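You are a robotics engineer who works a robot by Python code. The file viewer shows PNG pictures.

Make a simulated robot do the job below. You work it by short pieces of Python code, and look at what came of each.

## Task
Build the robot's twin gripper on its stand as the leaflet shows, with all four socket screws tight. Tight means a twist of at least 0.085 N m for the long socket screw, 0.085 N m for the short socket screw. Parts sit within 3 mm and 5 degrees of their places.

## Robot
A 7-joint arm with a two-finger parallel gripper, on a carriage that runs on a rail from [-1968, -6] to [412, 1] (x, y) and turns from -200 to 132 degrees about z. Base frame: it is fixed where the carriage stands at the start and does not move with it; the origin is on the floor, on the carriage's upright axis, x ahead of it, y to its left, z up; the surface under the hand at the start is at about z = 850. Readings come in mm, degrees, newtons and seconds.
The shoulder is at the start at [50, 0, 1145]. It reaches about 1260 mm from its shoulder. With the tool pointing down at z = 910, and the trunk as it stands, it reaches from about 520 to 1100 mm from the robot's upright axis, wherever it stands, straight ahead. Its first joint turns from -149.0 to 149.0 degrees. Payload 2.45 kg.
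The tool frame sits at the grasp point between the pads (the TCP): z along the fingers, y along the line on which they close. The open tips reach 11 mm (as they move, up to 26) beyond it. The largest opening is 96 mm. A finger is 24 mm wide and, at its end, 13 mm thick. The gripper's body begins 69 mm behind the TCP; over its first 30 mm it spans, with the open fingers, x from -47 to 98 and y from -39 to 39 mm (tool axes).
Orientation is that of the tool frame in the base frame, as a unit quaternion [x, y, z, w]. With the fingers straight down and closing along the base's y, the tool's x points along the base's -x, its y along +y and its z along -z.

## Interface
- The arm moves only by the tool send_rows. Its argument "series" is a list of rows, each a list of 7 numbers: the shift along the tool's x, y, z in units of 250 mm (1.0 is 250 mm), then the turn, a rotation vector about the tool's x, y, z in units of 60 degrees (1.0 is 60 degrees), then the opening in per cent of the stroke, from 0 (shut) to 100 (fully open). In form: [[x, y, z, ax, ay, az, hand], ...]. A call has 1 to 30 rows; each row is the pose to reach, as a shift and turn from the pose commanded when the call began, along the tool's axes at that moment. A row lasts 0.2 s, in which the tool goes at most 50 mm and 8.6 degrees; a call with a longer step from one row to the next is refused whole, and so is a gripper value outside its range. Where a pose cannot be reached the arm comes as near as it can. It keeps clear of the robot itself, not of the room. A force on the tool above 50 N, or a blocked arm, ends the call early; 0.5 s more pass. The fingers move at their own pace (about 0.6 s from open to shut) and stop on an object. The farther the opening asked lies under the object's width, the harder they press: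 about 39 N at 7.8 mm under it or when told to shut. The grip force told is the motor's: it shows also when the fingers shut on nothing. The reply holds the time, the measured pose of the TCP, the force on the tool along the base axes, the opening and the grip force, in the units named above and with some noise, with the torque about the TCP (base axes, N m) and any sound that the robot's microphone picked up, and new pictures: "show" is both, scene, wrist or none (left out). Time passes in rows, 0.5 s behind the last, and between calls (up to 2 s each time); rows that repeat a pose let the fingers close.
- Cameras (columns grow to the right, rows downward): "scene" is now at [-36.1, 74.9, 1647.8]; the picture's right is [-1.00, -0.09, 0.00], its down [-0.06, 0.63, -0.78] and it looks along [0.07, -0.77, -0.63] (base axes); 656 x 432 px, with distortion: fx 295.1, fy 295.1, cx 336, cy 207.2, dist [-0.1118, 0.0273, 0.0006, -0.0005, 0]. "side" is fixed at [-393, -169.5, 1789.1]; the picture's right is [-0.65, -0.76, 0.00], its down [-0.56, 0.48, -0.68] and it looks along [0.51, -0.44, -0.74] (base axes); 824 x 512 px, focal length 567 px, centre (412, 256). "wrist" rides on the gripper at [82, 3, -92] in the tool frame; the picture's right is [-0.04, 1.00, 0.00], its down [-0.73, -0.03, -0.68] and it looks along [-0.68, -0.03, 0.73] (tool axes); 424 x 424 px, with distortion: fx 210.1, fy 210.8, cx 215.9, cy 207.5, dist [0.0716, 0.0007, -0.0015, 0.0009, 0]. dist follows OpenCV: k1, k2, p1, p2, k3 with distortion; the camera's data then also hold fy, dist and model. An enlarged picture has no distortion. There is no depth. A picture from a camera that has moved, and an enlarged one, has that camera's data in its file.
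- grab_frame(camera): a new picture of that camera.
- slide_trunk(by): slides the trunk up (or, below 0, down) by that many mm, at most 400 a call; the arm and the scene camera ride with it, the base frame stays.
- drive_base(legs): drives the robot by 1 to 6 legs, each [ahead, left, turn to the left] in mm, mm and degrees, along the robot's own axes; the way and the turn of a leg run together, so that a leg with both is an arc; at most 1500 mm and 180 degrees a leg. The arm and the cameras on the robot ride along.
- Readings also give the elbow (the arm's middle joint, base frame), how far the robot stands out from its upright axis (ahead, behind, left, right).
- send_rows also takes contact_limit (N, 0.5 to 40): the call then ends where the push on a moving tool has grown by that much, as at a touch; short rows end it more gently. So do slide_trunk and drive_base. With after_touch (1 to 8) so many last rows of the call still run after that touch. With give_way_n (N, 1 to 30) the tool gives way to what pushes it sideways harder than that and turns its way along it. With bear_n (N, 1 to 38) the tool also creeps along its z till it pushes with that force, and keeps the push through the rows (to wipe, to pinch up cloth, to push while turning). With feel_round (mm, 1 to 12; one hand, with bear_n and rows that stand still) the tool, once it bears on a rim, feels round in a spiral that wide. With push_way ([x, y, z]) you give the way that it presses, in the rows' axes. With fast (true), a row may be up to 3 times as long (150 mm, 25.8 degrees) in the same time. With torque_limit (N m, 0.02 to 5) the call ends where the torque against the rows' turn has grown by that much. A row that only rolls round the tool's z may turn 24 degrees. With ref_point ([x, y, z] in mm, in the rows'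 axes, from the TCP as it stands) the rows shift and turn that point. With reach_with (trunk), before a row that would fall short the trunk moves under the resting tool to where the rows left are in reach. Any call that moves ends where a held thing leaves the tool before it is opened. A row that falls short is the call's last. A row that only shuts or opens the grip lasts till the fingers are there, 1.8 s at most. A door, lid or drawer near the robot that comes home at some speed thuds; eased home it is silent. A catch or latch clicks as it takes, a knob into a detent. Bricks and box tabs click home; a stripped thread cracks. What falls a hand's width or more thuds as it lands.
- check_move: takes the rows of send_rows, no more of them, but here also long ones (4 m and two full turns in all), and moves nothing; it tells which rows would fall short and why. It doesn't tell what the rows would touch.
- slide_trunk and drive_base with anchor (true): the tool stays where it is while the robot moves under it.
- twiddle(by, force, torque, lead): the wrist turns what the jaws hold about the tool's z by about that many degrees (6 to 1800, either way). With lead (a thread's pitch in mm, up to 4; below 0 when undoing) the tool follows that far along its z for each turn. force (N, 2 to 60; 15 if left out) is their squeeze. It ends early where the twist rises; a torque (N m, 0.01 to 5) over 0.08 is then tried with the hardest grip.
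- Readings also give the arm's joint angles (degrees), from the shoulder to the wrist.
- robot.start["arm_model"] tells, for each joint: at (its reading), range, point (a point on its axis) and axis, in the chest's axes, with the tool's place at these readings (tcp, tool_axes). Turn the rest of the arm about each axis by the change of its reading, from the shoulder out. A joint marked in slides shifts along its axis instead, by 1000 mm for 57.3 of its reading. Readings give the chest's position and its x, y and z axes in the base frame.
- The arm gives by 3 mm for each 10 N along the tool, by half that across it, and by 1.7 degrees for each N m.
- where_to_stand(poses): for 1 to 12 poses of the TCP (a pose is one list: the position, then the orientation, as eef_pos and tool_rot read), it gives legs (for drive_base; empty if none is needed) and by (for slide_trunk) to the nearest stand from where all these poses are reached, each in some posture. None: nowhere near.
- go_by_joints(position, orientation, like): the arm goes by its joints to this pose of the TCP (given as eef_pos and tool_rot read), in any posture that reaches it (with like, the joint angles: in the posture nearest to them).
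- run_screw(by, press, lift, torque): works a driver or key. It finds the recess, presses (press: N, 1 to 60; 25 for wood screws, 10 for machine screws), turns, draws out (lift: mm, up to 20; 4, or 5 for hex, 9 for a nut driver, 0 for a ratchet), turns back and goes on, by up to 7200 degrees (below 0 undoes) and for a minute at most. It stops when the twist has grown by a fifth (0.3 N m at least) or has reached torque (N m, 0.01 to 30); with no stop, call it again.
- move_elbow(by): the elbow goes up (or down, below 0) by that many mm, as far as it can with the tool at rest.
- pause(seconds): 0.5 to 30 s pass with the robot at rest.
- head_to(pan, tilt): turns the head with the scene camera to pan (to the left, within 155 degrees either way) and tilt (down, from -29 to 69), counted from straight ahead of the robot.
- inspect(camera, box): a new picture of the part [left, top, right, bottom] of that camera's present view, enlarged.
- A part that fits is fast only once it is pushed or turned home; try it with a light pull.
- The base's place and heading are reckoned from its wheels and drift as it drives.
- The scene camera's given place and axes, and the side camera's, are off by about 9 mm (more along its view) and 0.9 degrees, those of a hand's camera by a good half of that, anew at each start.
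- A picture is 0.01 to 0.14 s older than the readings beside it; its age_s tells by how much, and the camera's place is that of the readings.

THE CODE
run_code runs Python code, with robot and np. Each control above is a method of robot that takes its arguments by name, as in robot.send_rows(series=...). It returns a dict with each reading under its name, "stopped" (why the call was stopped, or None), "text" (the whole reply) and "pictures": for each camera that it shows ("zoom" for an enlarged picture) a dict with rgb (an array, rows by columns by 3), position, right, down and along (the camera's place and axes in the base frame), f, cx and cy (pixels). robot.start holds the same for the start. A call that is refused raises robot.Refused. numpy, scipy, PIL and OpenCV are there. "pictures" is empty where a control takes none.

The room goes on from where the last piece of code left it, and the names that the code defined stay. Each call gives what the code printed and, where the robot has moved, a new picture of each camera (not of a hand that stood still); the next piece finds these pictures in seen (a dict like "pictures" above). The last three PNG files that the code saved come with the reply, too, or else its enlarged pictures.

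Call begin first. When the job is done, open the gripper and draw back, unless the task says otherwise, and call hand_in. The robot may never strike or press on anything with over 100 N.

Request:
begin()

```text
The code runs in /workdir/runs/start0.
time: 0.0
eef_pos: [603.3, -686.6, 1126.2]
tool_rot: [0.0, 1.0, 0.0, 0.0]
wrist_force: [0.6, -0.1, 0.5]
wrist_torque: [0.02, 0.02, 0.01]
grip_width: 96.1
grasp_force: 0.0
joint angles: [51.1, 102.6, 12.7, 12.7, 0.0, -102.6, -51.1]
elbow: [541.8, -611.8, 1318.9]
trunk travel left (down, up): [-650.0, 60.0]
robot x, y, heading: [-2.2, 2.1, 0.2]
stands out: [655.0, 2178.0, 220.0, 755.0]
chest position: [0.2, 0.2, 1144.9]
chest axes: [[1.0, 0.0, 0.0], [0.0, 1.0, 0.0], [0.0, 0.0, 1.0]]
head pan, tilt: [-84.6, 39.2]
at 0 s; pictures: scene, wrist, side
```

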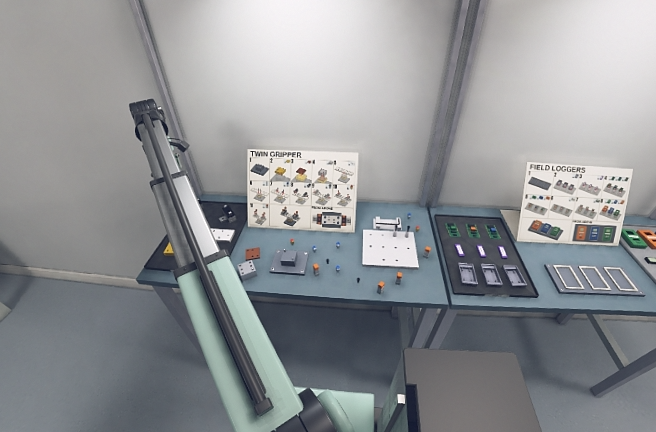

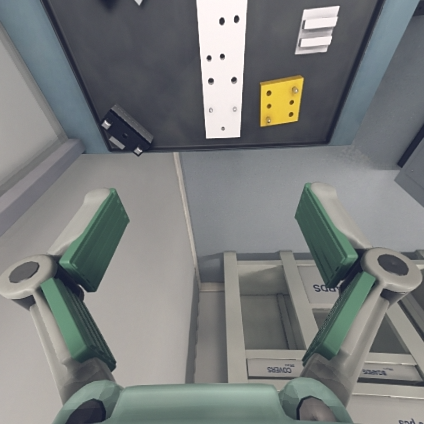

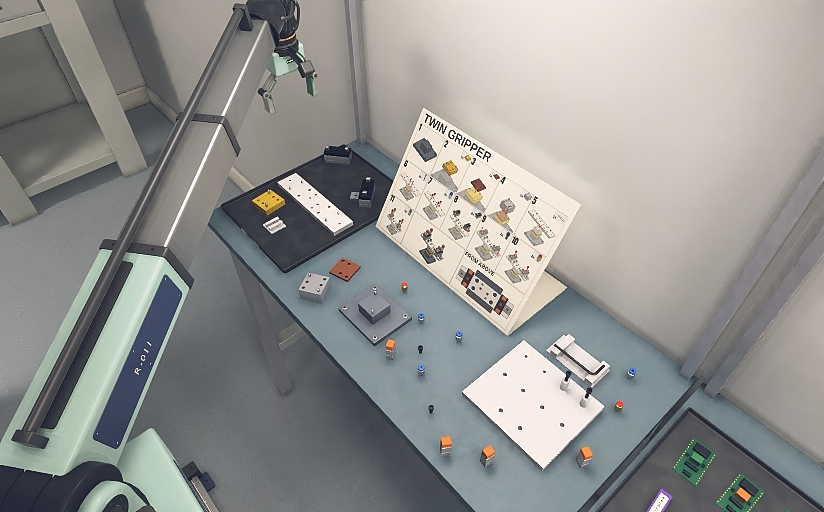

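```python
import json
s=robot.start
for k,v in s.items():
    if k not in('pictures','text'): print(k,v)
for k,v in s['pictures'].items():
    print(k,{a:b for a,b in v.items() if a!='rgb'})
r=robot.inspect(camera='scene',box=[240,140,370,240])
print({a:b for a,b in r['pictures']['zoom'].items() if a!='rgb'}, r['pictures']['zoom']['rgb'].shape)
r=robot.inspect(camera='side',box=[370,100,590,340])
```

```text
stopped None
time 0.0
eef_pos [603.3, -686.6, 1126.2]
tool_rot [0.0, 1.0, 0.0, 0.0]
wrist_force [0.6, -0.1, 0.5]
wrist_torque [0.02, 0.02, 0.01]
grip_width 96.1
grasp_force 0.0
joint angles [51.1, 102.6, 12.7, 12.7, 0.0, -102.6, -51.1]
elbow [541.8, -611.8, 1318.9]
trunk travel left (down, up) [-650.0, 60.0]
robot x, y, heading [-2.2, 2.1, 0.2]
stands out [655.0, 2178.0, 220.0, 755.0]
chest position [0.2, 0.2, 1144.9]
chest axes [[1.0, 0.0, 0.0], [0.0, 1.0, 0.0], [0.0, 0.0, 1.0]]
head pan, tilt [-84.6, 39.2]
arm_model {'at': [51.09, 102.65, 12.69, 12.69, 0.0, -102.65, -51.09], 'range': [[-147.0, 147.0], [38.0, 138.0], [0.0, 17.0], [0.0, 17.0], [-164.0, 164.0], [-115.0, 115.0], [-172.0, 172.0]], 'point': [[50.0, 0.0, -130.0], [50.0, 0.0, 0.0], [394.1, -426.3, 122.9], [542.1, -609.6, 175.8], [542.1, -609.6, 175.8], [603.4, -685.6, 197.7], [603.4, -685.6, 132.7]], 'axis': [[0.0, 0.0, -1.0], [-0.7781, -0.6281, 0.0], [0.6129, -0.7592, 0.219], [0.6129, -0.7592, 0.219], [0.6129, -0.7592, 0.219], [-0.7781, -0.6281, 0.0], [0.0, -0.0001, -1.0]], 'slides': [False, False, True, True, False, False, False], 'tcp': [603.4, -685.6, -18.9], 'tool_axes': [[-1.0, 0.0, 0.0], [0.0, 1.0, -0.0001], [0.0, -0.0001, -1.0]]}
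scene {'position': array([ -36.1,   74.9, 1647.8]), 'right': array([-0.9956, -0.0934,  0.    ]), 'down': array([-0.059 ,  0.6286, -0.7755]), 'along': array([ 0.0724, -0.7721, -0.6314]), 'f': 295.1, 'cx': 336.0, 'cy': 207.2, 'fy': 295.1, 'dist': array([-0.1118,  0.0273,  0.0006, -0.0005,  0.    ]), 'model': 'radial', 'age_s': 0.048}
wrist {'position': array([ 521. , -681. , 1218.1]), 'right': array([3.950e-02, 9.992e-01, 7.000e-04]), 'down': array([ 0.7333, -0.0295,  0.6793]), 'along': array([ 0.6787, -0.0263, -0.7339]), 'f': 210.1, 'cx': 215.9, 'cy': 207.5, 'fy': 210.8, 'dist': array([ 0.0716,  0.0007, -0.0015,  0.0009,  0.    ]), 'model': 'radial', 'age_s': 0.031}
side {'position': array([-393. , -169.5, 1789.1]), 'right': array([-0.6537, -0.7568,  0.    ]), 'down': array([-0.557 ,  0.4811, -0.677 ]), 'along': array([ 0.5123, -0.4425, -0.736 ]), 'f': 566.9, 'cx': 412.0, 'cy': 256.0, 'age_s': 0.024}
{'position': array([ -36.1,   74.9, 1647.8]), 'right': array([-0.9956, -0.0934,  0.    ]), 'down': array([-0.059 ,  0.6286, -0.7755]), 'along': array([ 0.0724, -0.7721, -0.6314]), 'f': 1270.4, 'cx': 464.3, 'cy': 294.4, 'age_s': 0.048} (437, 656, 3)
at 0 s; pictures: 002_zoom.png, 003_zoom.png
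```

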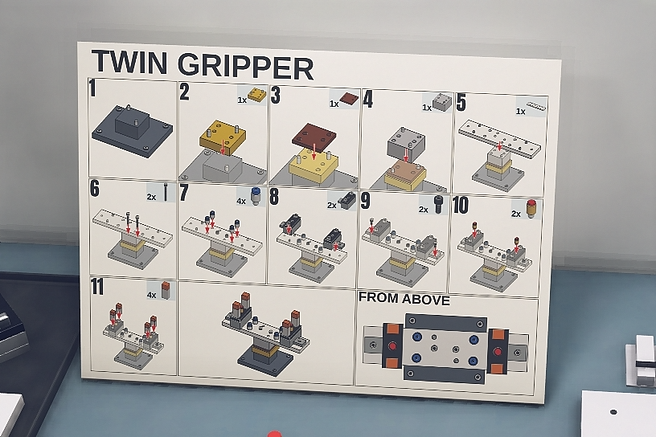

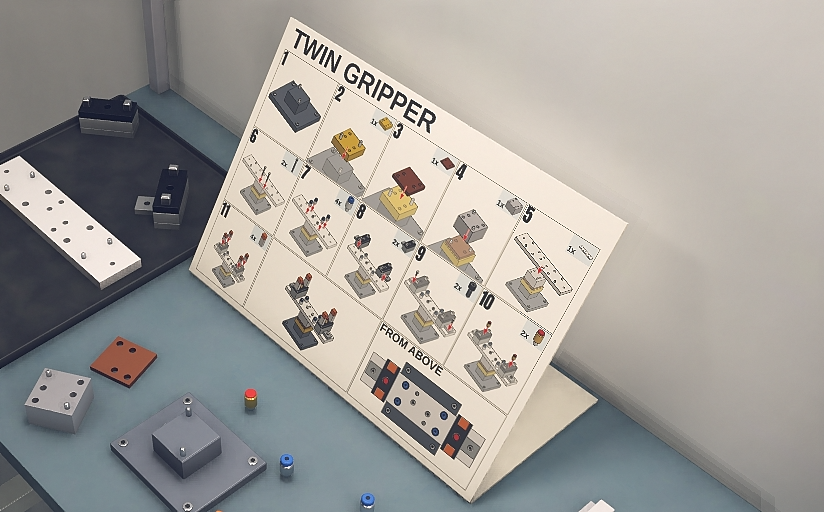

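```python
r=robot.inspect(camera='scene',box=[246,154,306,194])
r=robot.inspect(camera='scene',box=[300,156,360,196])
r=robot.inspect(camera='scene',box=[246,178,306,218])
```

```text
at 0 s; pictures: 004_zoom.png, 005_zoom.png, 006_zoom.png
```

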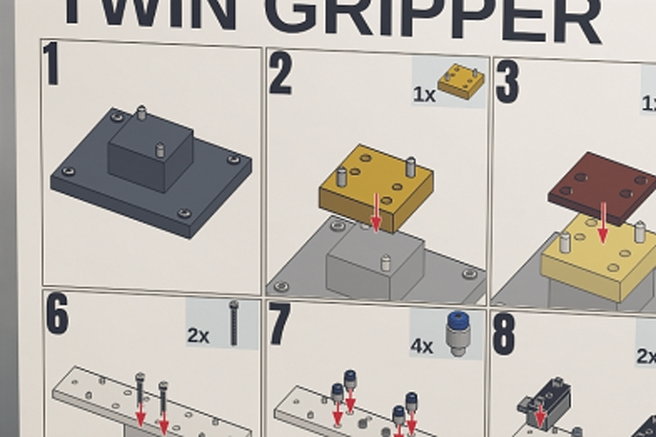

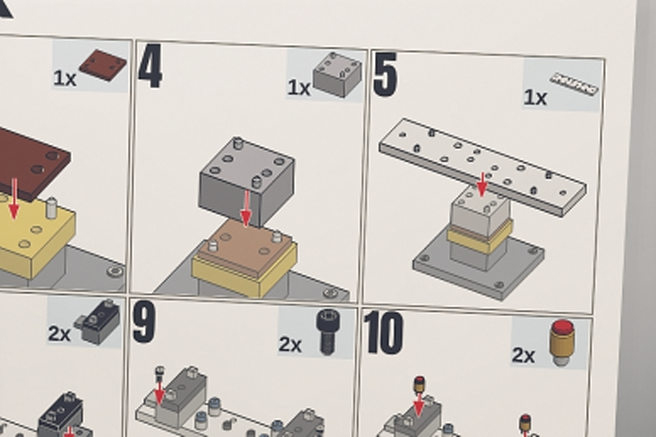

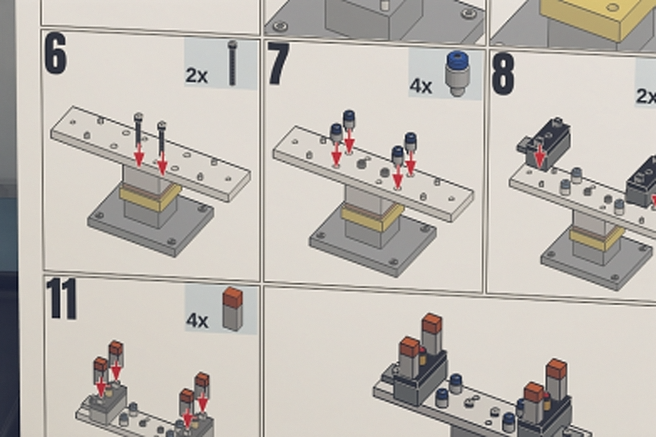

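```python
r=robot.inspect(camera='scene',box=[300,178,360,218])
r=robot.inspect(camera='scene',box=[246,196,306,236])
r=robot.inspect(camera='scene',box=[300,196,360,236])
```

```text
at 0 s; pictures: 007_zoom.png, 008_zoom.png, 009_zoom.png
```

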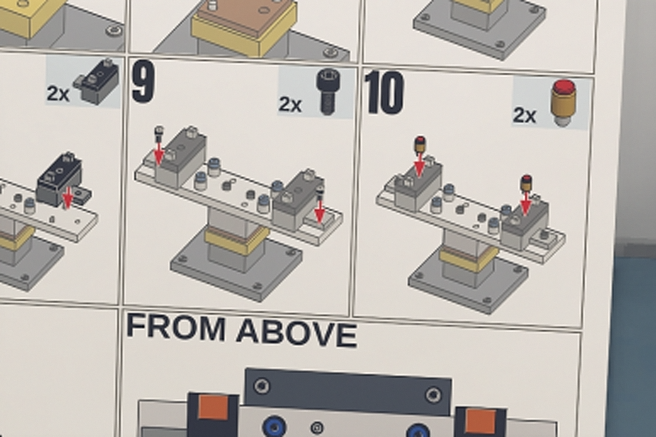

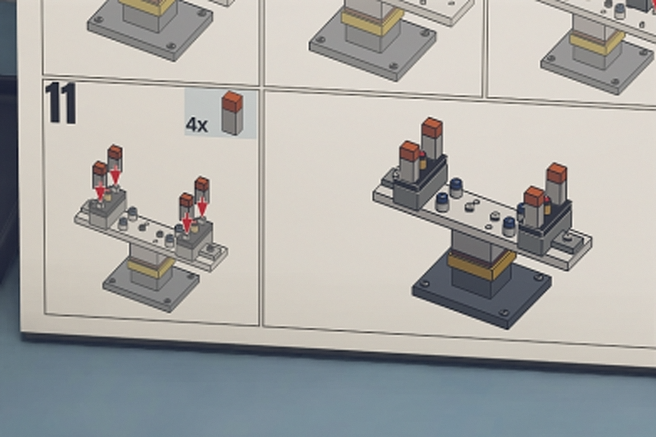

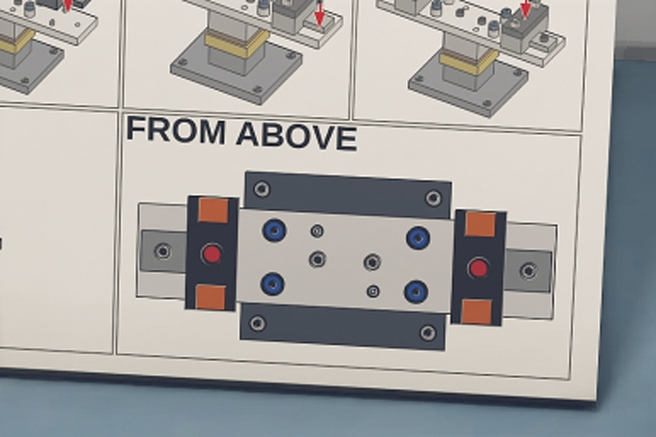

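```python
r=robot.inspect(camera='side',box=[220,135,400,275])
r=robot.inspect(camera='side',box=[290,245,480,385])
r=robot.inspect(camera='side',box=[410,320,660,490])
```

```text
at 0 s; pictures: 010_zoom.png, 011_zoom.png, 012_zoom.png
```

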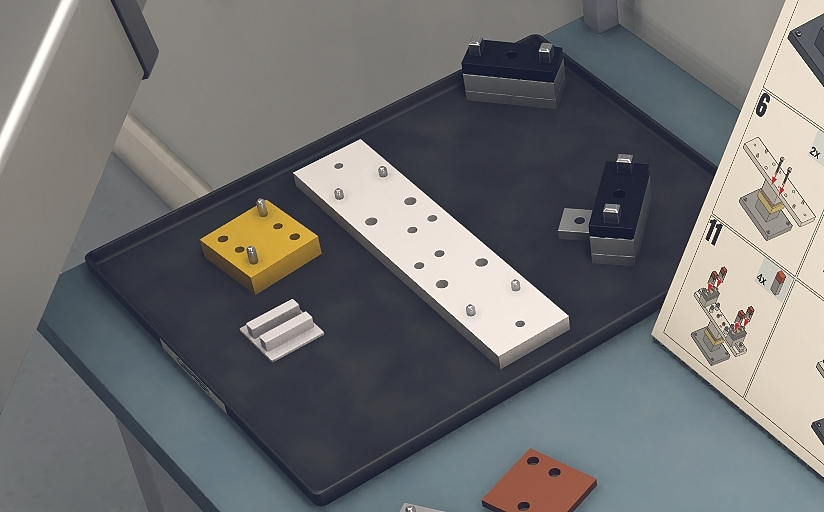

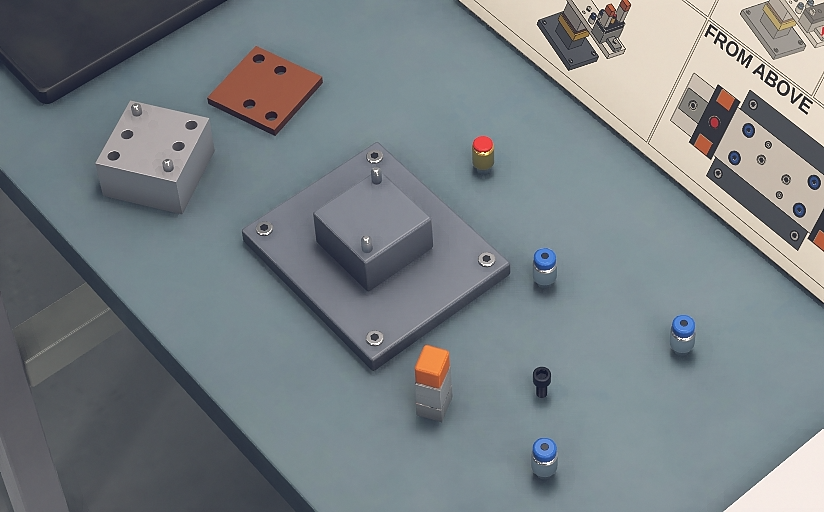

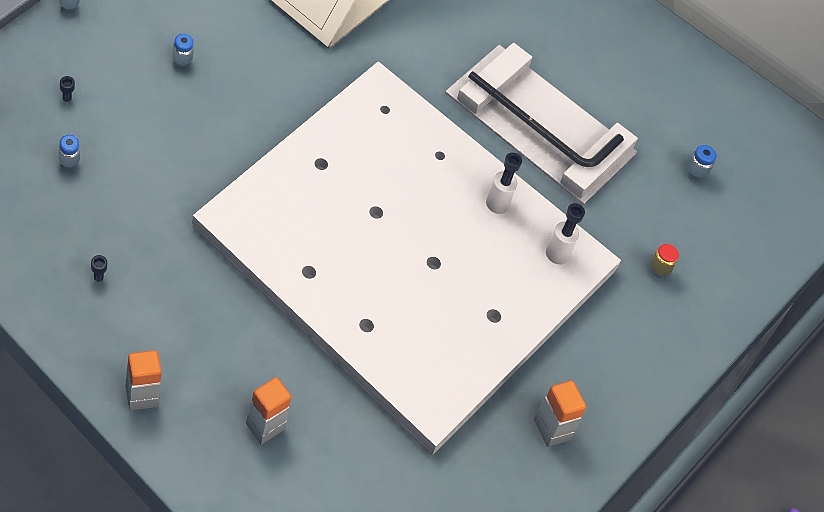

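```python
import time, cv2
from scipy.spatial.transform import Rotation as Rot
from PIL import Image
np.set_printoptions(precision=2,suppress=True,linewidth=160)
def ray(p,u,v):
    if 'dist' in p and p.get('dist') is not None:
        K=np.array([[p['f'],0,p['cx']],[0,p.get('fy',p['f']),p['cy']],[0,0,1]])
        x,y=cv2.undistortPoints(np.array([[[u,v]]],float),K,np.array(p['dist']))[0,0]
    else:
        x=(u-p['cx'])/p['f']; y=(v-p['cy'])/p['f']
    d=x*p['right']+y*p['down']+p['along']
    return np.array(p['position']),d/np.linalg.norm(d)
def onz(p,u,v,z):
    o,d=ray(p,u,v); return o+d*(z-o[2])/d[2]
P=robot.start['pictures']['side']
for n,(u,v,z) in dict(stand=(375,301,885),yellow=(268,199,868),bar=(315,201,862),red=(345,268,853),gray=(315,282,875),g1=(337,151,880),g2=(367,187,880),rest=(274,224,860),key=(578,357,870),ls1=(568,373,900),ls2=(589,391,900),ss1=(420,347,868),ss2=(431,407,868),b1=(421,315,870),b2=(459,333,870),b3=(421,367,870),b4=(632,370,870),s1=(404,285,870),s2=(620,404,870),f1=(390,343,885),f2=(446,440,885),f3=(488,451,885),f4=(586,452,885),lfl=(377,225,850),lfr=(508,335,850),lftl=(424,108,1050),lftr=(580,205,1050)).items():
    print(n,onz(P,u,v,z))
print([m for m in dir(robot) if not m.startswith('_')])
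print(robot.start['text'])
```

```text
stand [ 191.71 -575.81  885.  ]
yellow [ 619.7  -581.33  868.  ]
bar [ 544.99 -666.97  862.  ]
red [ 327.81 -597.26  853.  ]
gray [ 320.36 -516.22  875.  ]
g1 [ 652.09 -811.91  880.  ]
g2 [ 486.04 -782.87  880.  ]
rest [ 542.87 -549.55  860.  ]
key [-155.19 -790.08  870.  ]
ls1 [-172.22 -729.39  900.  ]
ls2 [-219.03 -728.62  900.  ]
ss1 [  58.09 -579.47  868.  ]
ss2 [ -49.19 -510.99  868.  ]
b1 [ 112.96 -630.43  870.  ]
b2 [  31.55 -657.82  870.  ]
b3 [  22.72 -550.78  870.  ]
b4 [-238.5  -843.38  870.  ]
s1 [ 195.02 -655.16  870.  ]
s2 [-265.08 -768.22  870.  ]
f1 [  93.75 -534.73  885.  ]
f2 [-116.49 -483.31  885.  ]
f3 [-175.51 -522.67  885.  ]
f4 [-282.02 -643.38  885.  ]
lfl [ 390.44 -736.58  850.  ]
lfr [ -26.58 -739.08  850.  ]
lftl [ 457.93 -941.46 1050.  ]
lftr [  10.64 -946.88 1050.  ]
['Refused', 'start']
time: 0.0
eef_pos: [603.3, -686.6, 1126.2]
tool_rot: [0.0, 1.0, 0.0, 0.0]
wrist_force: [0.6, -0.1, 0.5]
wrist_torque: [0.02, 0.02, 0.01]
grip_width: 96.1
grasp_force: 0.0
joint angles: [51.1, 102.6, 12.7, 12.7, 0.0, -102.6, -51.1]
elbow: [541.8, -611.8, 1318.9]
trunk travel left (down, up): [-650.0, 60.0]
robot x, y, heading: [-2.2, 2.1, 0.2]
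stands out: [655.0, 2178.0, 220.0, 755.0]
chest position: [0.2, 0.2, 1144.9]
chest axes: [[1.0, 0.0, 0.0], [0.0, 1.0, 0.0], [0.0, 0.0, 1.0]]
head pan, tilt: [-84.6, 39.2]
at 0 s; pictures: none, as the robot has not moved
```

```python
def tri(obs):
    A=np.zeros((3,3));b=np.zeros(3)
    rs=[ray(p,u,v) for p,u,v in obs]
    for o,d in rs:
        M=np.eye(3)-np.outer(d,d);A+=M;b+=M@o
    X=np.linalg.solve(A,b)
    return X,[float(np.linalg.norm(np.cross(X-o,d))) for o,d in rs]
S=robot.start['pictures']['scene']
print(tri([(S,248,149),(P,424,108)]))
print(tri([(S,359,152),(P,580,205)]))
print(tri([(S,247,226),(P,377,225)]))
print(tri([(S,355,232),(P,508,335)]))
lib=r'''
import time, cv2, datetime, pickle
import numpy as np
from scipy.spatial.transform import Rotation as Rot
from PIL import Image, ImageDraw
G=dict(last=None,grip=100.0)
def upd(r):
    if 'eef_pos' in r: G['last']=r
    return r
def pos(): return np.array(G['last']['eef_pos'],float)
def rot(): return Rot.from_quat(G['last']['tool_rot'])
def Rdown(yaw):
    # tool z down, tool x at base angle yaw (deg)
    a=np.radians(yaw); x=np.array([np.cos(a),np.sin(a),0]); z=np.array([0,0,-1.]); y=np.cross(z,x)
    return Rot.from_matrix(np.c_[x,y,z])
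def yaw_of(R=None):
    M=(R or rot()).as_matrix(); return np.degrees(np.arctan2(M[1,0],M[0,0]))
def st(r=None,tag=''):
    r=r or G['last']; M=Rot.from_quat(r['tool_rot']).as_matrix()
    print(tag,'t',r['time'],'p',np.array(r['eef_pos']),'yaw %.2f'%np.degrees(np.arctan2(M[1,0],M[0,0])),'zax',np.round(M[:,2],3).tolist(),'F',r['wrist_force'],'T',r['wrist_torque'],'w',r['grip_width'],'gf',r['grasp_force'],'stop',r['stopped'])
def extra(r):
    keys=('time','eef_pos','tool_rot','wrist_force','wrist_torque','grip_width','grasp_force','joint angles','elbow','trunk travel','robot x','stands out','chest','head pan')
    L=[l for l in r['text'].split('\n') if not l.startswith(keys)]
    if L: print('   >>',' | '.join(L))
'''
open('/workdir/lib0.py','w').write(lib)
exec(lib)
upd(robot.start)
r=upd(robot.send_rows(series=[[0,0,0,0,0,0,100]]*2))
print(r['text']); print(r.keys())
for i in range(3):
    r=upd(robot.pause(seconds=0.5)); print(r['eef_pos'],r['tool_rot'],r['wrist_force'],r['joint angles'])
print(r['text'])
```

```text
(array([ 379.72, -869.1 , 1125.36]), [5.827173214792684, 5.827173214792347])
(array([ -33.  , -859.53, 1138.02]), [4.5686559067830865, 4.568655906782714])
(array([ 391.6 , -737.28,  855.57]), [4.94076810422543, 4.940768104225485])
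(array([ -34.18, -726.15,  875.34]), [2.7344257150556786, 2.734425715055466])
time: 0.6
eef_pos: [603.3, -686.6, 1126.3]
tool_rot: [0.0, 1.0, 0.0, 0.0]
wrist_force: [0.4, 0.0, -0.2]
mean force: [-0.16, -0.12, 0.2]
wrist_torque: [-0.01, -0.02, 0.01]
grip_width: 96.1
grasp_force: 0.0
joint angles: [51.1, 102.7, 12.7, 12.7, 0.0, -102.6, -51.1]
elbow: [541.8, -611.8, 1318.9]
joints allow a turn about the tool's z of: [220.0, -120.0]
trunk travel left (down, up): [-650.0, 60.0]
robot x, y, heading: [-2.2, 2.1, 0.2]
stands out: [655.0, 2178.0, 220.0, 755.0]
chest position: [0.2, 0.2, 1144.9]
chest axes: [[1.0, 0.0, 0.0], [0.0, 1.0, 0.0], [0.0, 0.0, 1.0]]
head pan, tilt: [-84.6, 39.2]
dict_keys(['stopped', 'text', 'time', 'eef_pos', 'tool_rot', 'wrist_force', 'mean force', 'wrist_torque', 'grip_width', 'grasp_force', 'joint angles', 'elbow', "joints allow a turn about the tool's z of", 'trunk travel left (down, up)', 'robot x, y, heading', 'stands out', 'chest position', 'chest axes', 'head pan, tilt', 'pictures'])
[603.3, -686.6, 1126.2] [0.0, 1.0, 0.0, 0.0] [0.4, 0.3, -0.5] [51.1, 102.6, 12.7, 12.7, 0.0, -102.6, -51.1]
[603.3, -686.6, 1126.3] [0.0, 1.0, 0.0, 0.0] [0.4, -0.1, 0.9] [51.1, 102.7, 12.7, 12.7, 0.0, -102.6, -51.1]
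[603.3, -686.6, 1126.2] [0.0, 1.0, 0.0, 0.0] [0.3, -0.6, -0.3] [51.1, 102.7, 12.7, 12.7, 0.0, -102.6, -51.1]
time: 2.1
eef_pos: [603.3, -686.6, 1126.2]
tool_rot: [0.0, 1.0, 0.0, 0.0]
wrist_force: [0.3, -0.6, -0.3]
mean force: [-0.14, -0.01, 0.56]
wrist_torque: [0.0, 0.03, 0.0]
grip_width: 96.1
grasp_force: 0.2
joint angles: [51.1, 102.7, 12.7, 12.7, 0.0, -102.6, -51.1]
elbow: [541.8, -611.8, 1318.9]
trunk travel left (down, up): [-650.0, 60.0]
robot x, y, heading: [-2.2, 2.1, 0.2]
stands out: [655.0, 2178.0, 220.0, 755.0]
chest position: [0.2, 0.2, 1144.9]
chest axes: [[1.0, 0.0, 0.0], [0.0, 1.0, 0.0], [0.0, 0.0, 1.0]]
head pan, tilt: [-84.6, 39.2]
at 2 s; pictures: scene, wrist, side
```

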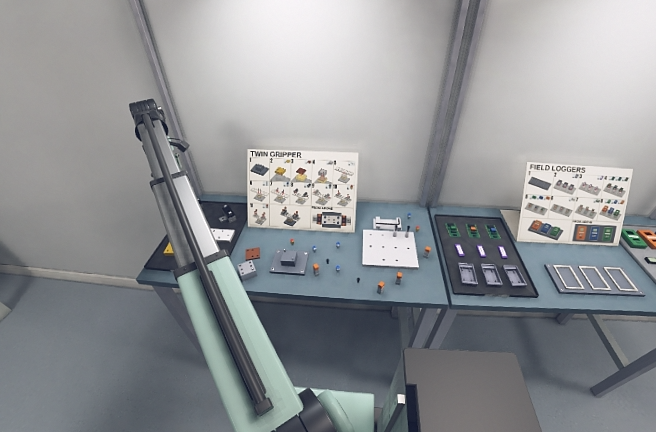

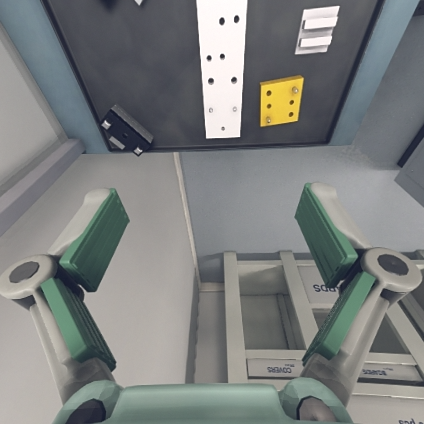

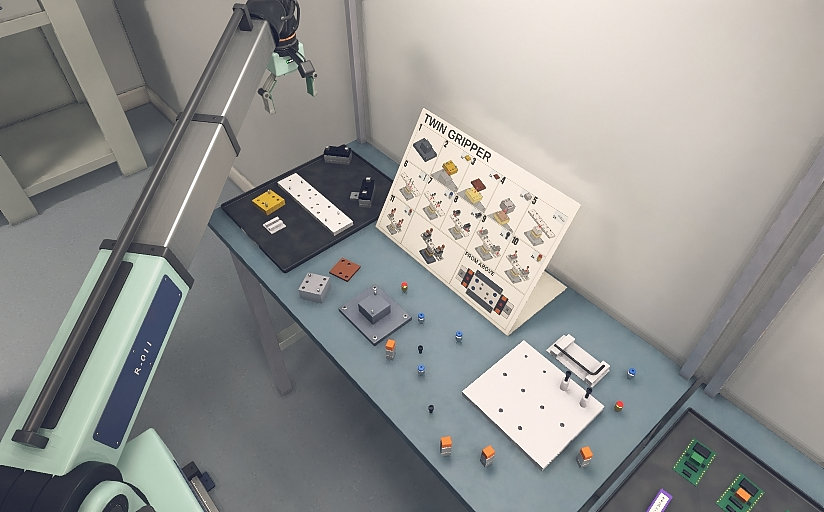

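```python
lib1=r'''
def rows_to(p,R,grip,step=35.,astep=7.,p0=None,R0=None,pa=None,Ra=None,ease=True):
    # rows from (pa,Ra) to (p,R), expressed relative to (p0,R0)
    p0=pos() if p0 is None else p0; R0=rot() if R0 is None else R0
    pa=p0 if pa is None else pa; Ra=R0 if Ra is None else Ra
    d=np.array(p,float)-pa; rv=(Ra.inv()*R).as_rotvec()
    n0=max(np.linalg.norm(d)/step,np.degrees(np.linalg.norm(rv))/astep)
    if ease and n0>1:
        n=int(np.ceil(n0))+2
        w=np.ones(n); w[0]=w[-1]=0.33; 
        if n>3: w[1]=w[-2]=0.67
        s=np.cumsum(w)/w.sum()
        if (w/w.sum()).max()*n0>1.0:
            n+=1; w=np.ones(n); w[0]=w[-1]=0.33; w[1]=w[-2]=0.67; s=np.cumsum(w)/w.sum()
    else:
        n=max(1,int(np.ceil(n0))); s=np.arange(1,n+1)/n
    rows=[]
    for t in s:
        pt=pa+d*t; Rt=Ra*Rot.from_rotvec(rv*t)
        rows.append([*(R0.inv().apply(pt-p0)/250.),*(np.degrees((R0.inv()*Rt).as_rotvec())/60.),grip])
    return [[float(x) for x in r] for r in rows]
def send(rows,**kw):
    r=upd(robot.send_rows(series=rows,**kw)); G['grip']=rows[-1][6]
    return r
def goto(p=None,R=None,grip=None,step=35.,astep=7.,fine=0,q=False,hold=1,**kw):
    p=pos() if p is None else np.array(p,float)
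    if R is None: R=rot()
    elif not isinstance(R,Rot): R=Rdown(R)
    grip=G['grip'] if grip is None else grip
    for it in range(12):
        rows=rows_to(p,R,grip,step,astep)
        if len(rows)+hold<=30:
            r=send(rows+[rows[-1]]*hold,**kw); break
        r=send(rows[:26],**kw)
        if r['stopped']: break
    if r['stopped']:
        st(r,'STOP'); extra(r); return r
    for i in range(fine):
        e=np.linalg.norm(p-pos()); ea=np.degrees((rot().inv()*R).magnitude())
        if e<0.13 and ea<0.08: break
        rows=rows_to(p,R,grip,step,astep); r=send(rows+[rows[-1]]*2)
    if not q: st(r)
    if np.linalg.norm(p-pos())>3: print('!! off target',p-pos()); extra(r)
    return r
def gowide(yaw,p=None,**kw):
    # turn through yaw values without wrap
    y0=G.get('yawu',None)
    y=yaw_of(); y=((y+90)%360)-90   # in -90..270
    p=pos() if p is None else np.array(p,float)
    if abs(yaw-y)>150:
        r=goto((pos()+p)/2,(yaw+y)/2,q=True,hold=0,**{k:v for k,v in kw.items() if k!='fine'})
        if r['stopped']: return r
    return goto(p,yaw,**kw)
def grip(width,n=1,q=False):
    g=float(np.clip(width/96.*100,0,100))
    r=send([[0,0,0,0,0,0,g]]*n)
    r=send([[0,0,0,0,0,0,g]]*3)
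    if not q: st(r,'grip')
    return r
def zoom(box,cam='wrist'):
    r=robot.inspect(camera=cam,box=[float(b) for b in box]); upd(r)
    p=r['pictures']['zoom']
    if cam=='wrist': p['tp']=pos(); p['tq']=np.array(G['last']['tool_rot'])
    return p
def save(img,name):
    Image.fromarray(np.ascontiguousarray(img).astype(np.uint8)).save(name+'.png')
'''
open('/workdir/lib1.py','w').write(lib1)
exec(lib1)
goto([560,-600,1100],140)
goto([190,-600,1020],90,fine=2)
print(G['last']['text'])
r=robot.inspect(camera='wrist',box=[106,0,318,212]); print(r['text']); print(r.keys()); print({a:b for a,b in r['pictures']['zoom'].items() if a!='rgb'})
```

```text
t 4.2 p [ 560.1 -600.3 1098.9] yaw 140.12 zax [0.0, 0.0, -1.0] F [0.3, 0.0, 0.3] T [0.03, -0.03, -0.01] w 96.1 gf 0.0 stop None
 t 9.1 p [ 189.4 -599.7 1021. ] yaw 90.00 zax [0.001, 0.001, -1.0] F [-0.4, -0.1, 0.5] T [0.0, 0.0, 0.03] w 96.1 gf 0.0 stop None
time: 9.1
eef_pos: [189.4, -599.7, 1021.0]
tool_rot: [0.707, 0.707, 0.001, 0.0]
wrist_force: [-0.4, -0.1, 0.5]
mean force: [-0.31, 0.13, -0.16]
wrist_torque: [0.0, 0.0, 0.03]
grip_width: 96.1
grasp_force: 0.0
joint angles: [76.8, 98.6, 4.7, 4.7, 0.1, -98.6, 13.2]
elbow: [166.2, -503.5, 1222.5]
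joints allow a turn about the tool's z of: [150.0, -180.0]
trunk travel left (down, up): [-650.0, 60.0]
robot x, y, heading: [-2.2, 2.1, 0.2]
stands out: [623.0, 2178.0, 220.0, 647.0]
chest position: [0.2, 0.2, 1144.9]
chest axes: [[1.0, 0.0, 0.0], [0.0, 1.0, 0.0], [0.0, 0.0, 1.0]]
head pan, tilt: [-84.6, 39.2]
2.04 times; it has an f, cx and cy of its own
dict_keys(['stopped', 'text', '2.04 times; it has an f, cx and cy of its own', 'pictures'])
{'position': array([ 194.2, -517. , 1112.4]), 'right': array([ 1.  , -0.04,  0.  ]), 'down': array([-0.03, -0.73,  0.68]), 'along': array([-0.03, -0.68, -0.74]), 'f': 427.6, 'cx': 219.8, 'cy': 404.8, 'age_s': 0.04}
at 9 s; pictures: scene, wrist, side, 022_zoom.png
```

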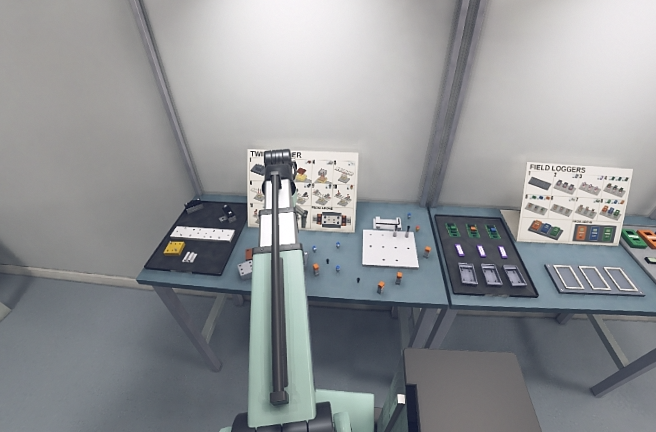

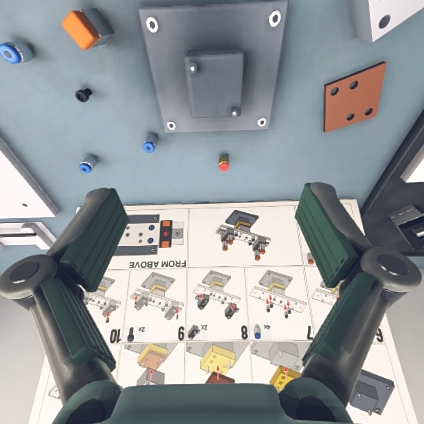

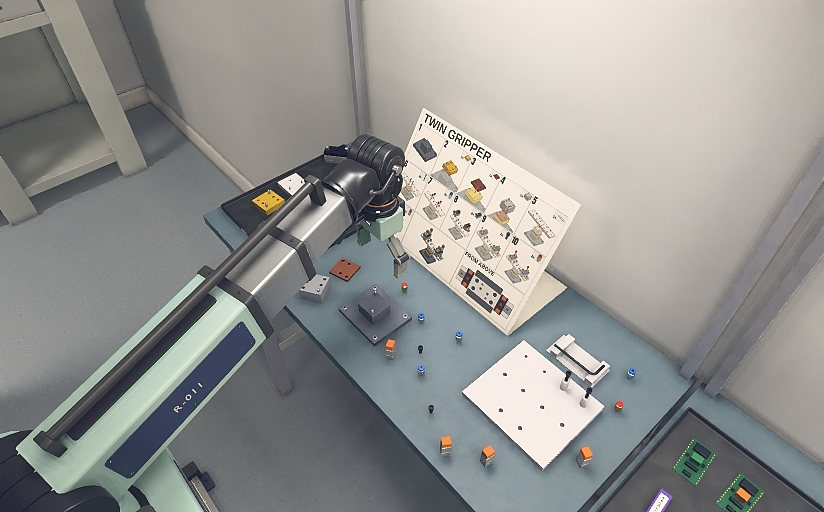

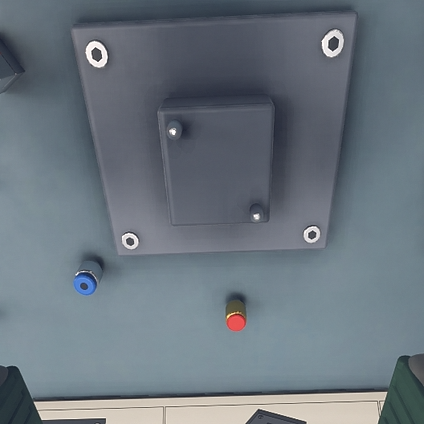

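```python
for i in range(3):
    r=upd(robot.pause(seconds=1)); print(r['eef_pos'],r['tool_rot'])
def rel(d,n=3):
    R0=rot(); row=[*(R0.inv().apply(d)/250.),0,0,0,G['grip']]
    r=send([[float(x) for x in row]]*n); return r
for d in [[0,0,0],[0.3,0,0],[0.3,0,0],[0.3,0,0],[0,0.3,0],[0,0.3,0],[0,0.3,0],[0,0,.3],[0,0,.3],[0,0,.3],[-0.3,0,0],[-.3,0,0],[-.3,0,0],[0,-.3,0],[0,-.3,0],[0,-.3,0],[0,0,-.3],[0,0,-.3],[0,0,-.3],[0,0,0],[0,0,0]]:
    p0=pos(); r=rel(d); print(d,pos()-p0,pos(),r['time'])
```

```text
[189.1, -599.8, 1020.9] [0.707, 0.707, 0.001, 0.0]
[189.1, -599.8, 1020.9] [0.707, 0.707, 0.001, 0.0]
[189.1, -599.8, 1020.9] [0.707, 0.707, 0.001, 0.0]
[0, 0, 0] [0. 0. 0.] [ 189.1 -599.8 1020.9] 12.8
[0.3, 0, 0] [0. 0. 0.] [ 189.1 -599.8 1020.9] 13.5
[0.3, 0, 0] [2.1 0.5 0.8] [ 191.2 -599.3 1021.7] 14.2
[0.3, 0, 0] [0. 0. 0.] [ 191.2 -599.3 1021.7] 14.9
[0, 0.3, 0] [ 0.6 -0.3 -1.7] [ 191.8 -599.6 1020. ] 15.6
[0, 0.3, 0] [0.  0.1 0. ] [ 191.8 -599.5 1020. ] 16.3
[0, 0.3, 0] [ 0.  -0.1  0. ] [ 191.8 -599.6 1020. ] 17.0
[0, 0, 0.3] [0.  0.1 0. ] [ 191.8 -599.5 1020. ] 17.7
[0, 0, 0.3] [0. 0. 0.] [ 191.8 -599.5 1020. ] 18.4
[0, 0, 0.3] [-0.9  1.6  1.8] [ 190.9 -597.9 1021.8] 19.1
[-0.3, 0, 0] [-0.1 -1.7 -1. ] [ 190.8 -599.6 1020.8] 19.8
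[-0.3, 0, 0] [0. 0. 0.] [ 190.8 -599.6 1020.8] 20.5
[-0.3, 0, 0] [0. 0. 0.] [ 190.8 -599.6 1020.8] 21.2
[0, -0.3, 0] [0.7 1.2 2.3] [ 191.5 -598.4 1023.1] 21.9
[0, -0.3, 0] [0. 0. 0.] [ 191.5 -598.4 1023.1] 22.6
[0, -0.3, 0] [ 0.3 -1.8 -1. ] [ 191.8 -600.2 1022.1] 23.3
[0, 0, -0.3] [-1.6  0.4 -1.9] [ 190.2 -599.8 1020.2] 24.0
[0, 0, -0.3] [0.5 1.1 0.6] [ 190.7 -598.7 1020.8] 24.7
[0, 0, -0.3] [ 0.   0.6 -1.5] [ 190.7 -598.1 1019.3] 25.4
[0, 0, 0] [0.  0.  0.1] [ 190.7 -598.1 1019.4] 26.1
[0, 0, 0] [0. 0. 0.] [ 190.7 -598.1 1019.4] 26.8
at 27 s; pictures: scene, wrist, side
```

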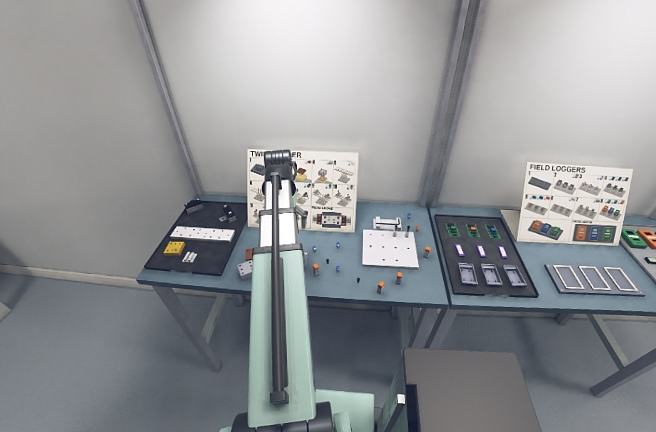

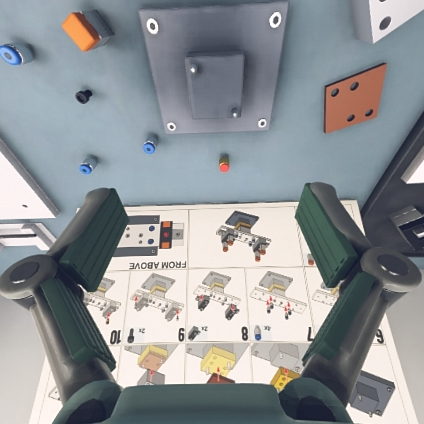

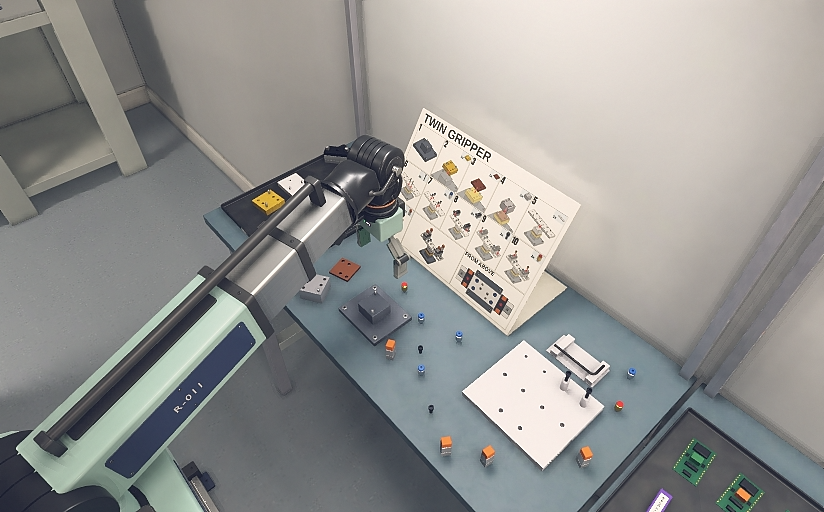

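```python
c=np.zeros(3)
for d in [[5,0,0],[-5,0,0]]*4+[[0,0,5],[0,0,-5]]*4+[[0,0,-1]]*6+[[0,0,6]]:
    c=c+d; r=rel(d,4); print(c,pos()-c,r['tool_rot'],r['joint angles'])
```

```text
[5. 0. 0.] [ 190.4 -598.8 1020.1] [0.707, 0.707, 0.001, 0.0] [76.4, 98.4, 4.7, 4.7, 0.1, -98.5, 13.7]
[0. 0. 0.] [ 191.5 -599.4 1021.2] [0.707, 0.707, 0.001, 0.0] [76.8, 98.6, 4.7, 4.7, 0.1, -98.6, 13.2]
[5. 0. 0.] [ 191.1 -598.2 1020.4] [0.707, 0.707, 0.001, 0.0] [76.5, 98.4, 4.7, 4.7, 0.1, -98.5, 13.6]
[0. 0. 0.] [ 190.4 -600.5 1019.6] [0.707, 0.707, 0.001, 0.0] [76.9, 98.5, 4.7, 4.7, 0.1, -98.5, 13.1]
[5. 0. 0.] [ 189.5 -600.2 1020.5] [0.707, 0.707, 0.001, 0.0] [76.4, 98.4, 4.7, 4.7, 0.1, -98.5, 13.6]
[0. 0. 0.] [ 189.2 -600.9 1022.1] [0.707, 0.707, 0.001, 0.0] [76.9, 98.6, 4.7, 4.7, 0.1, -98.6, 13.1]
[5. 0. 0.] [ 189.2 -599.5 1020.9] [0.707, 0.707, 0.001, 0.0] [76.5, 98.4, 4.7, 4.7, 0.1, -98.5, 13.5]
[0. 0. 0.] [ 189.7 -599.3 1020.7] [0.707, 0.707, 0.001, 0.0] [76.9, 98.5, 4.7, 4.7, 0.1, -98.6, 13.2]
[0. 0. 5.] [ 190.6 -597.6 1020.7] [0.707, 0.707, 0.001, 0.0] [76.8, 98.9, 4.6, 4.6, 0.1, -99.0, 13.2]
[0. 0. 0.] [ 190.5 -597.4 1019.9] [0.707, 0.707, 0.001, 0.0] [76.9, 98.5, 4.6, 4.6, 0.1, -98.6, 13.2]
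[0. 0. 5.] [ 189.3 -598.6 1020.2] [0.707, 0.707, 0.001, 0.0] [76.9, 99.0, 4.6, 4.6, 0.1, -99.1, 13.1]
[0. 0. 0.] [ 189.8 -599.8 1020.6] [0.707, 0.707, 0.001, 0.0] [76.9, 98.5, 4.7, 4.7, 0.1, -98.6, 13.1]
[0. 0. 5.] [ 190.3 -600.4 1020.6] [0.707, 0.707, 0.001, 0.0] [76.9, 99.0, 4.7, 4.7, 0.1, -99.0, 13.1]
[0. 0. 0.] [ 190.5 -599.4 1021.3] [0.707, 0.707, 0.001, 0.0] [76.9, 98.5, 4.7, 4.7, 0.1, -98.6, 13.2]
[0. 0. 5.] [ 191.2 -598.6 1021.1] [0.707, 0.707, 0.001, 0.0] [76.8, 99.1, 4.7, 4.7, 0.1, -99.2, 13.3]
[0. 0. 0.] [ 190.3 -598.  1022.5] [0.707, 0.707, 0.001, 0.0] [76.8, 98.6, 4.6, 4.6, 0.1, -98.7, 13.2]
[ 0.  0. -1.] [ 191.1 -598.7 1021.9] [0.707, 0.707, 0.001, 0.0] [76.8, 98.5, 4.7, 4.7, 0.1, -98.5, 13.2]
[ 0.  0. -2.] [ 192.  -600.3 1021.2] [0.707, 0.707, 0.001, 0.0] [76.8, 98.4, 4.7, 4.7, 0.1, -98.5, 13.2]
[ 0.  0. -3.] [ 190.5 -599.3 1021.7] [0.707, 0.707, 0.001, 0.0] [76.8, 98.3, 4.6, 4.6, 0.1, -98.4, 13.2]
[ 0.  0. -4.] [ 191.  -597.6 1021.3] [0.707, 0.707, 0.001, 0.0] [76.8, 98.2, 4.6, 4.6, 0.1, -98.3, 13.2]
[ 0.  0. -5.] [ 190.7 -598.8 1021.4] [0.707, 0.707, 0.001, 0.0] [76.8, 98.1, 4.6, 4.6, 0.1, -98.2, 13.2]
[ 0.  0. -6.] [ 191.8 -598.  1020.7] [0.707, 0.707, 0.001, 0.0] [76.8, 98.0, 4.6, 4.6, 0.1, -98.1, 13.2]
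[0. 0. 0.] [ 190.5 -599.2 1020.9] [0.707, 0.707, 0.001, 0.0] [76.8, 98.6, 4.7, 4.7, 0.1, -98.6, 13.2]
at 48 s; pictures: scene, wrist, side
```

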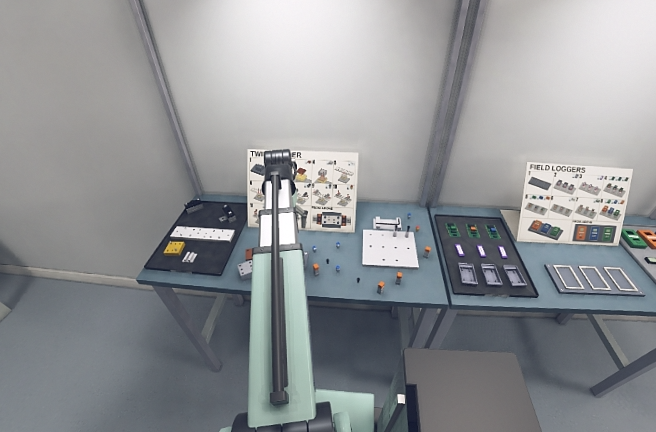

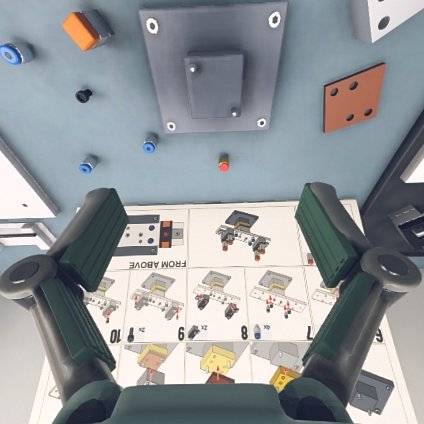

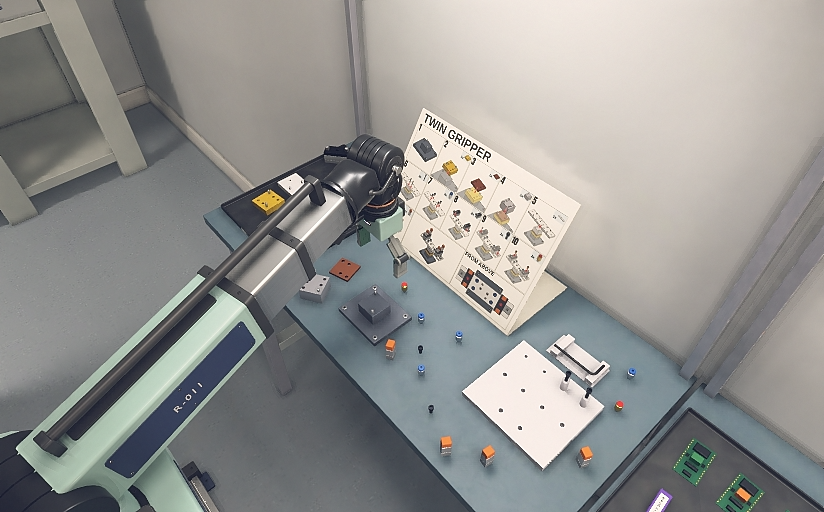

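```python
def blob(p):
    g=cv2.cvtColor(p['rgb'],cv2.COLOR_RGB2GRAY).astype(np.float32)
    m=(g>190).astype(np.uint8)
    n,l,s_,ce=cv2.connectedComponentsWithStats(m)
    i=1+np.argmax(s_[1:,4]); cs,_=cv2.findContours((l==i).astype(np.uint8),cv2.RETR_EXTERNAL,cv2.CHAIN_APPROX_NONE)
    M=cv2.moments(cs[0]); return np.array([M['m10']/M['m00'],M['m01']/M['m00']])
c=np.zeros(3); 
for d in [[0,0,0],[0,0,0]]+[[.3,0,0]]*5+[[-.3,0,0]]*5+[[0,.3,0]]*5+[[0,-.3,0]]*5+[[5,0,0],[-5,0,0],[-5,0,0],[5,0,0],[0,5,0],[0,-5,0],[0,-5,0],[0,5,0],[0,0,10],[0,0,-10]]:
    c=c+d; r=rel(d,4); p=zoom([230,90,300,160]); b=blob(p)
    if not c.any() and not np.any(d): b0=b; p0=dict(p)
    q=dict(p0); X=onz(q,*b,860)-onz(q,*b0,860)
    print(c,'meas',pos()-c,'cam',p['position']-c,'img shift',-X[:2]-c[:2])
save(p['rgb'],'a')
```

```text
[0. 0. 0.] meas [ 190.5 -599.2 1020.8] cam [ 194.8 -517.  1111.4] img shift [-0. -0.]
[0. 0. 0.] meas [ 190.5 -599.2 1020.8] cam [ 194.8 -517.  1111.5] img shift [-0. -0.]
[0.3 0.  0. ] meas [ 190.2 -599.2 1020.8] cam [ 194.5 -517.  1111.4] img shift [-0.32  0.04]
[0.6 0.  0. ] meas [ 189.9 -599.2 1020.8] cam [ 194.2 -517.  1111.5] img shift [-0.63  0.04]
[0.9 0.  0. ] meas [ 189.6 -599.2 1020.8] cam [ 193.9 -517.  1111.5] img shift [-0.91 -0.01]
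[1.2 0.  0. ] meas [ 189.3 -599.2 1020.8] cam [ 193.6 -517.  1111.5] img shift [-1.18  0.01]
[1.5 0.  0. ] meas [ 191.3 -599.8 1020.3] cam [ 192.7 -515.6 1112.6] img shift [-0.41  0.12]
[1.2 0.  0. ] meas [ 190.4 -598.5 1021.4] cam [ 192.5 -515.9 1113.3] img shift [ 0.11 -0.32]
[0.9 0.  0. ] meas [ 190.6 -598.5 1021.4] cam [ 192.7 -515.9 1113.3] img shift [ 0.41 -0.34]
[0.6 0.  0. ] meas [ 190.  -597.6 1021.5] cam [ 193.6 -515.9 1113.6] img shift [-0.1   0.35]
[0.3 0.  0. ] meas [ 189.6 -598.2 1020.9] cam [ 192.6 -515.  1113.9] img shift [-0.78  0.19]
[-0.  0.  0.] meas [ 189.1 -598.9 1021.6] cam [ 193.3 -515.8 1110.9] img shift [-0.6 -0.5]
[-0.   0.3  0. ] meas [ 189.5 -598.6 1021.7] cam [ 193.  -515.4 1111.7] img shift [-0.69  0.28]
[-0.   0.6  0. ] meas [ 189.5 -598.9 1021.6] cam [ 193.  -515.7 1111.7] img shift [-0.71 -0.  ]
[-0.   0.9  0. ] meas [ 188.1 -598.4 1022.5] cam [ 192.8 -515.9 1112.8] img shift [-1.89  0.65]
[-0.   1.2  0. ] meas [ 188.2 -598.7 1022.4] cam [ 192.9 -516.2 1112.8] img shift [-1.84  0.37]
[-0.   1.5  0. ] meas [ 189.5 -599.5 1021. ] cam [ 193.1 -517.5 1112.5] img shift [-0.73  0.15]
[-0.   1.2  0. ] meas [ 189.5 -599.2 1021. ] cam [ 193.1 -517.2 1112.5] img shift [-0.78  0.44]
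[-0.   0.9  0. ] meas [ 189.5 -598.9 1020.9] cam [ 193.1 -516.9 1112.5] img shift [-0.76  0.76]
[-0.   0.6  0. ] meas [ 190.2 -598.6 1021.1] cam [ 192.4 -515.6 1111.6] img shift [-0.69  0.01]
[-0.   0.3  0. ] meas [ 190.2 -598.3 1021.1] cam [ 192.4 -515.3 1111.6] img shift [-0.69  0.28]
[-0. -0.  0.] meas [ 191.5 -599.2 1021.7] cam [ 194.1 -517.4 1113.2] img shift [ 0.52 -0.42]
[ 5. -0.  0.] meas [ 190.5 -600.6 1019.4] cam [ 193.9 -517.7 1111. ] img shift [-0.14 -0.68]
[ 0. -0.  0.] meas [ 191.8 -599.2 1020.9] cam [ 194.2 -516.2 1111.5] img shift [ 0.06 -0.07]
[-5. -0.  0.] meas [ 191.2 -600.5 1021.8] cam [ 195.5 -517.4 1111.3] img shift [ 0.61 -0.43]
[ 0. -0.  0.] meas [ 190.1 -598.7 1021.2] cam [ 194.5 -515.6 1113.8] img shift [-0.23 -0.45]
[0. 5. 0.] meas [ 191.  -598.4 1018.6] cam [ 193.5 -516.9 1111.2] img shift [-0.76  0.32]
[0. 0. 0.] meas [ 192.1 -600.  1019.8] cam [ 195.  -517.5 1111.6] img shift [0.7  0.12]
[ 0. -5.  0.] meas [ 190.9 -600.  1020.7] cam [ 194.3 -516.1 1112.1] img shift [ 0.05 -0.33]
[0. 0. 0.] meas [ 190.2 -598.6 1020.4] cam [ 194.5 -515.9 1112.2] img shift [-0.08 -0.32]
[ 0.  0. 10.] meas [ 188.6 -599.7 1020.3] cam [ 193.  -516.3 1111.9] img shift [ 0.62 -3.83]
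[0. 0. 0.] meas [ 189.5 -597.9 1019.6] cam [ 192.8 -515.  1112.6] img shift [-1.38 -0.04]
at 76 s; pictures: scene, wrist, side, a.png
```

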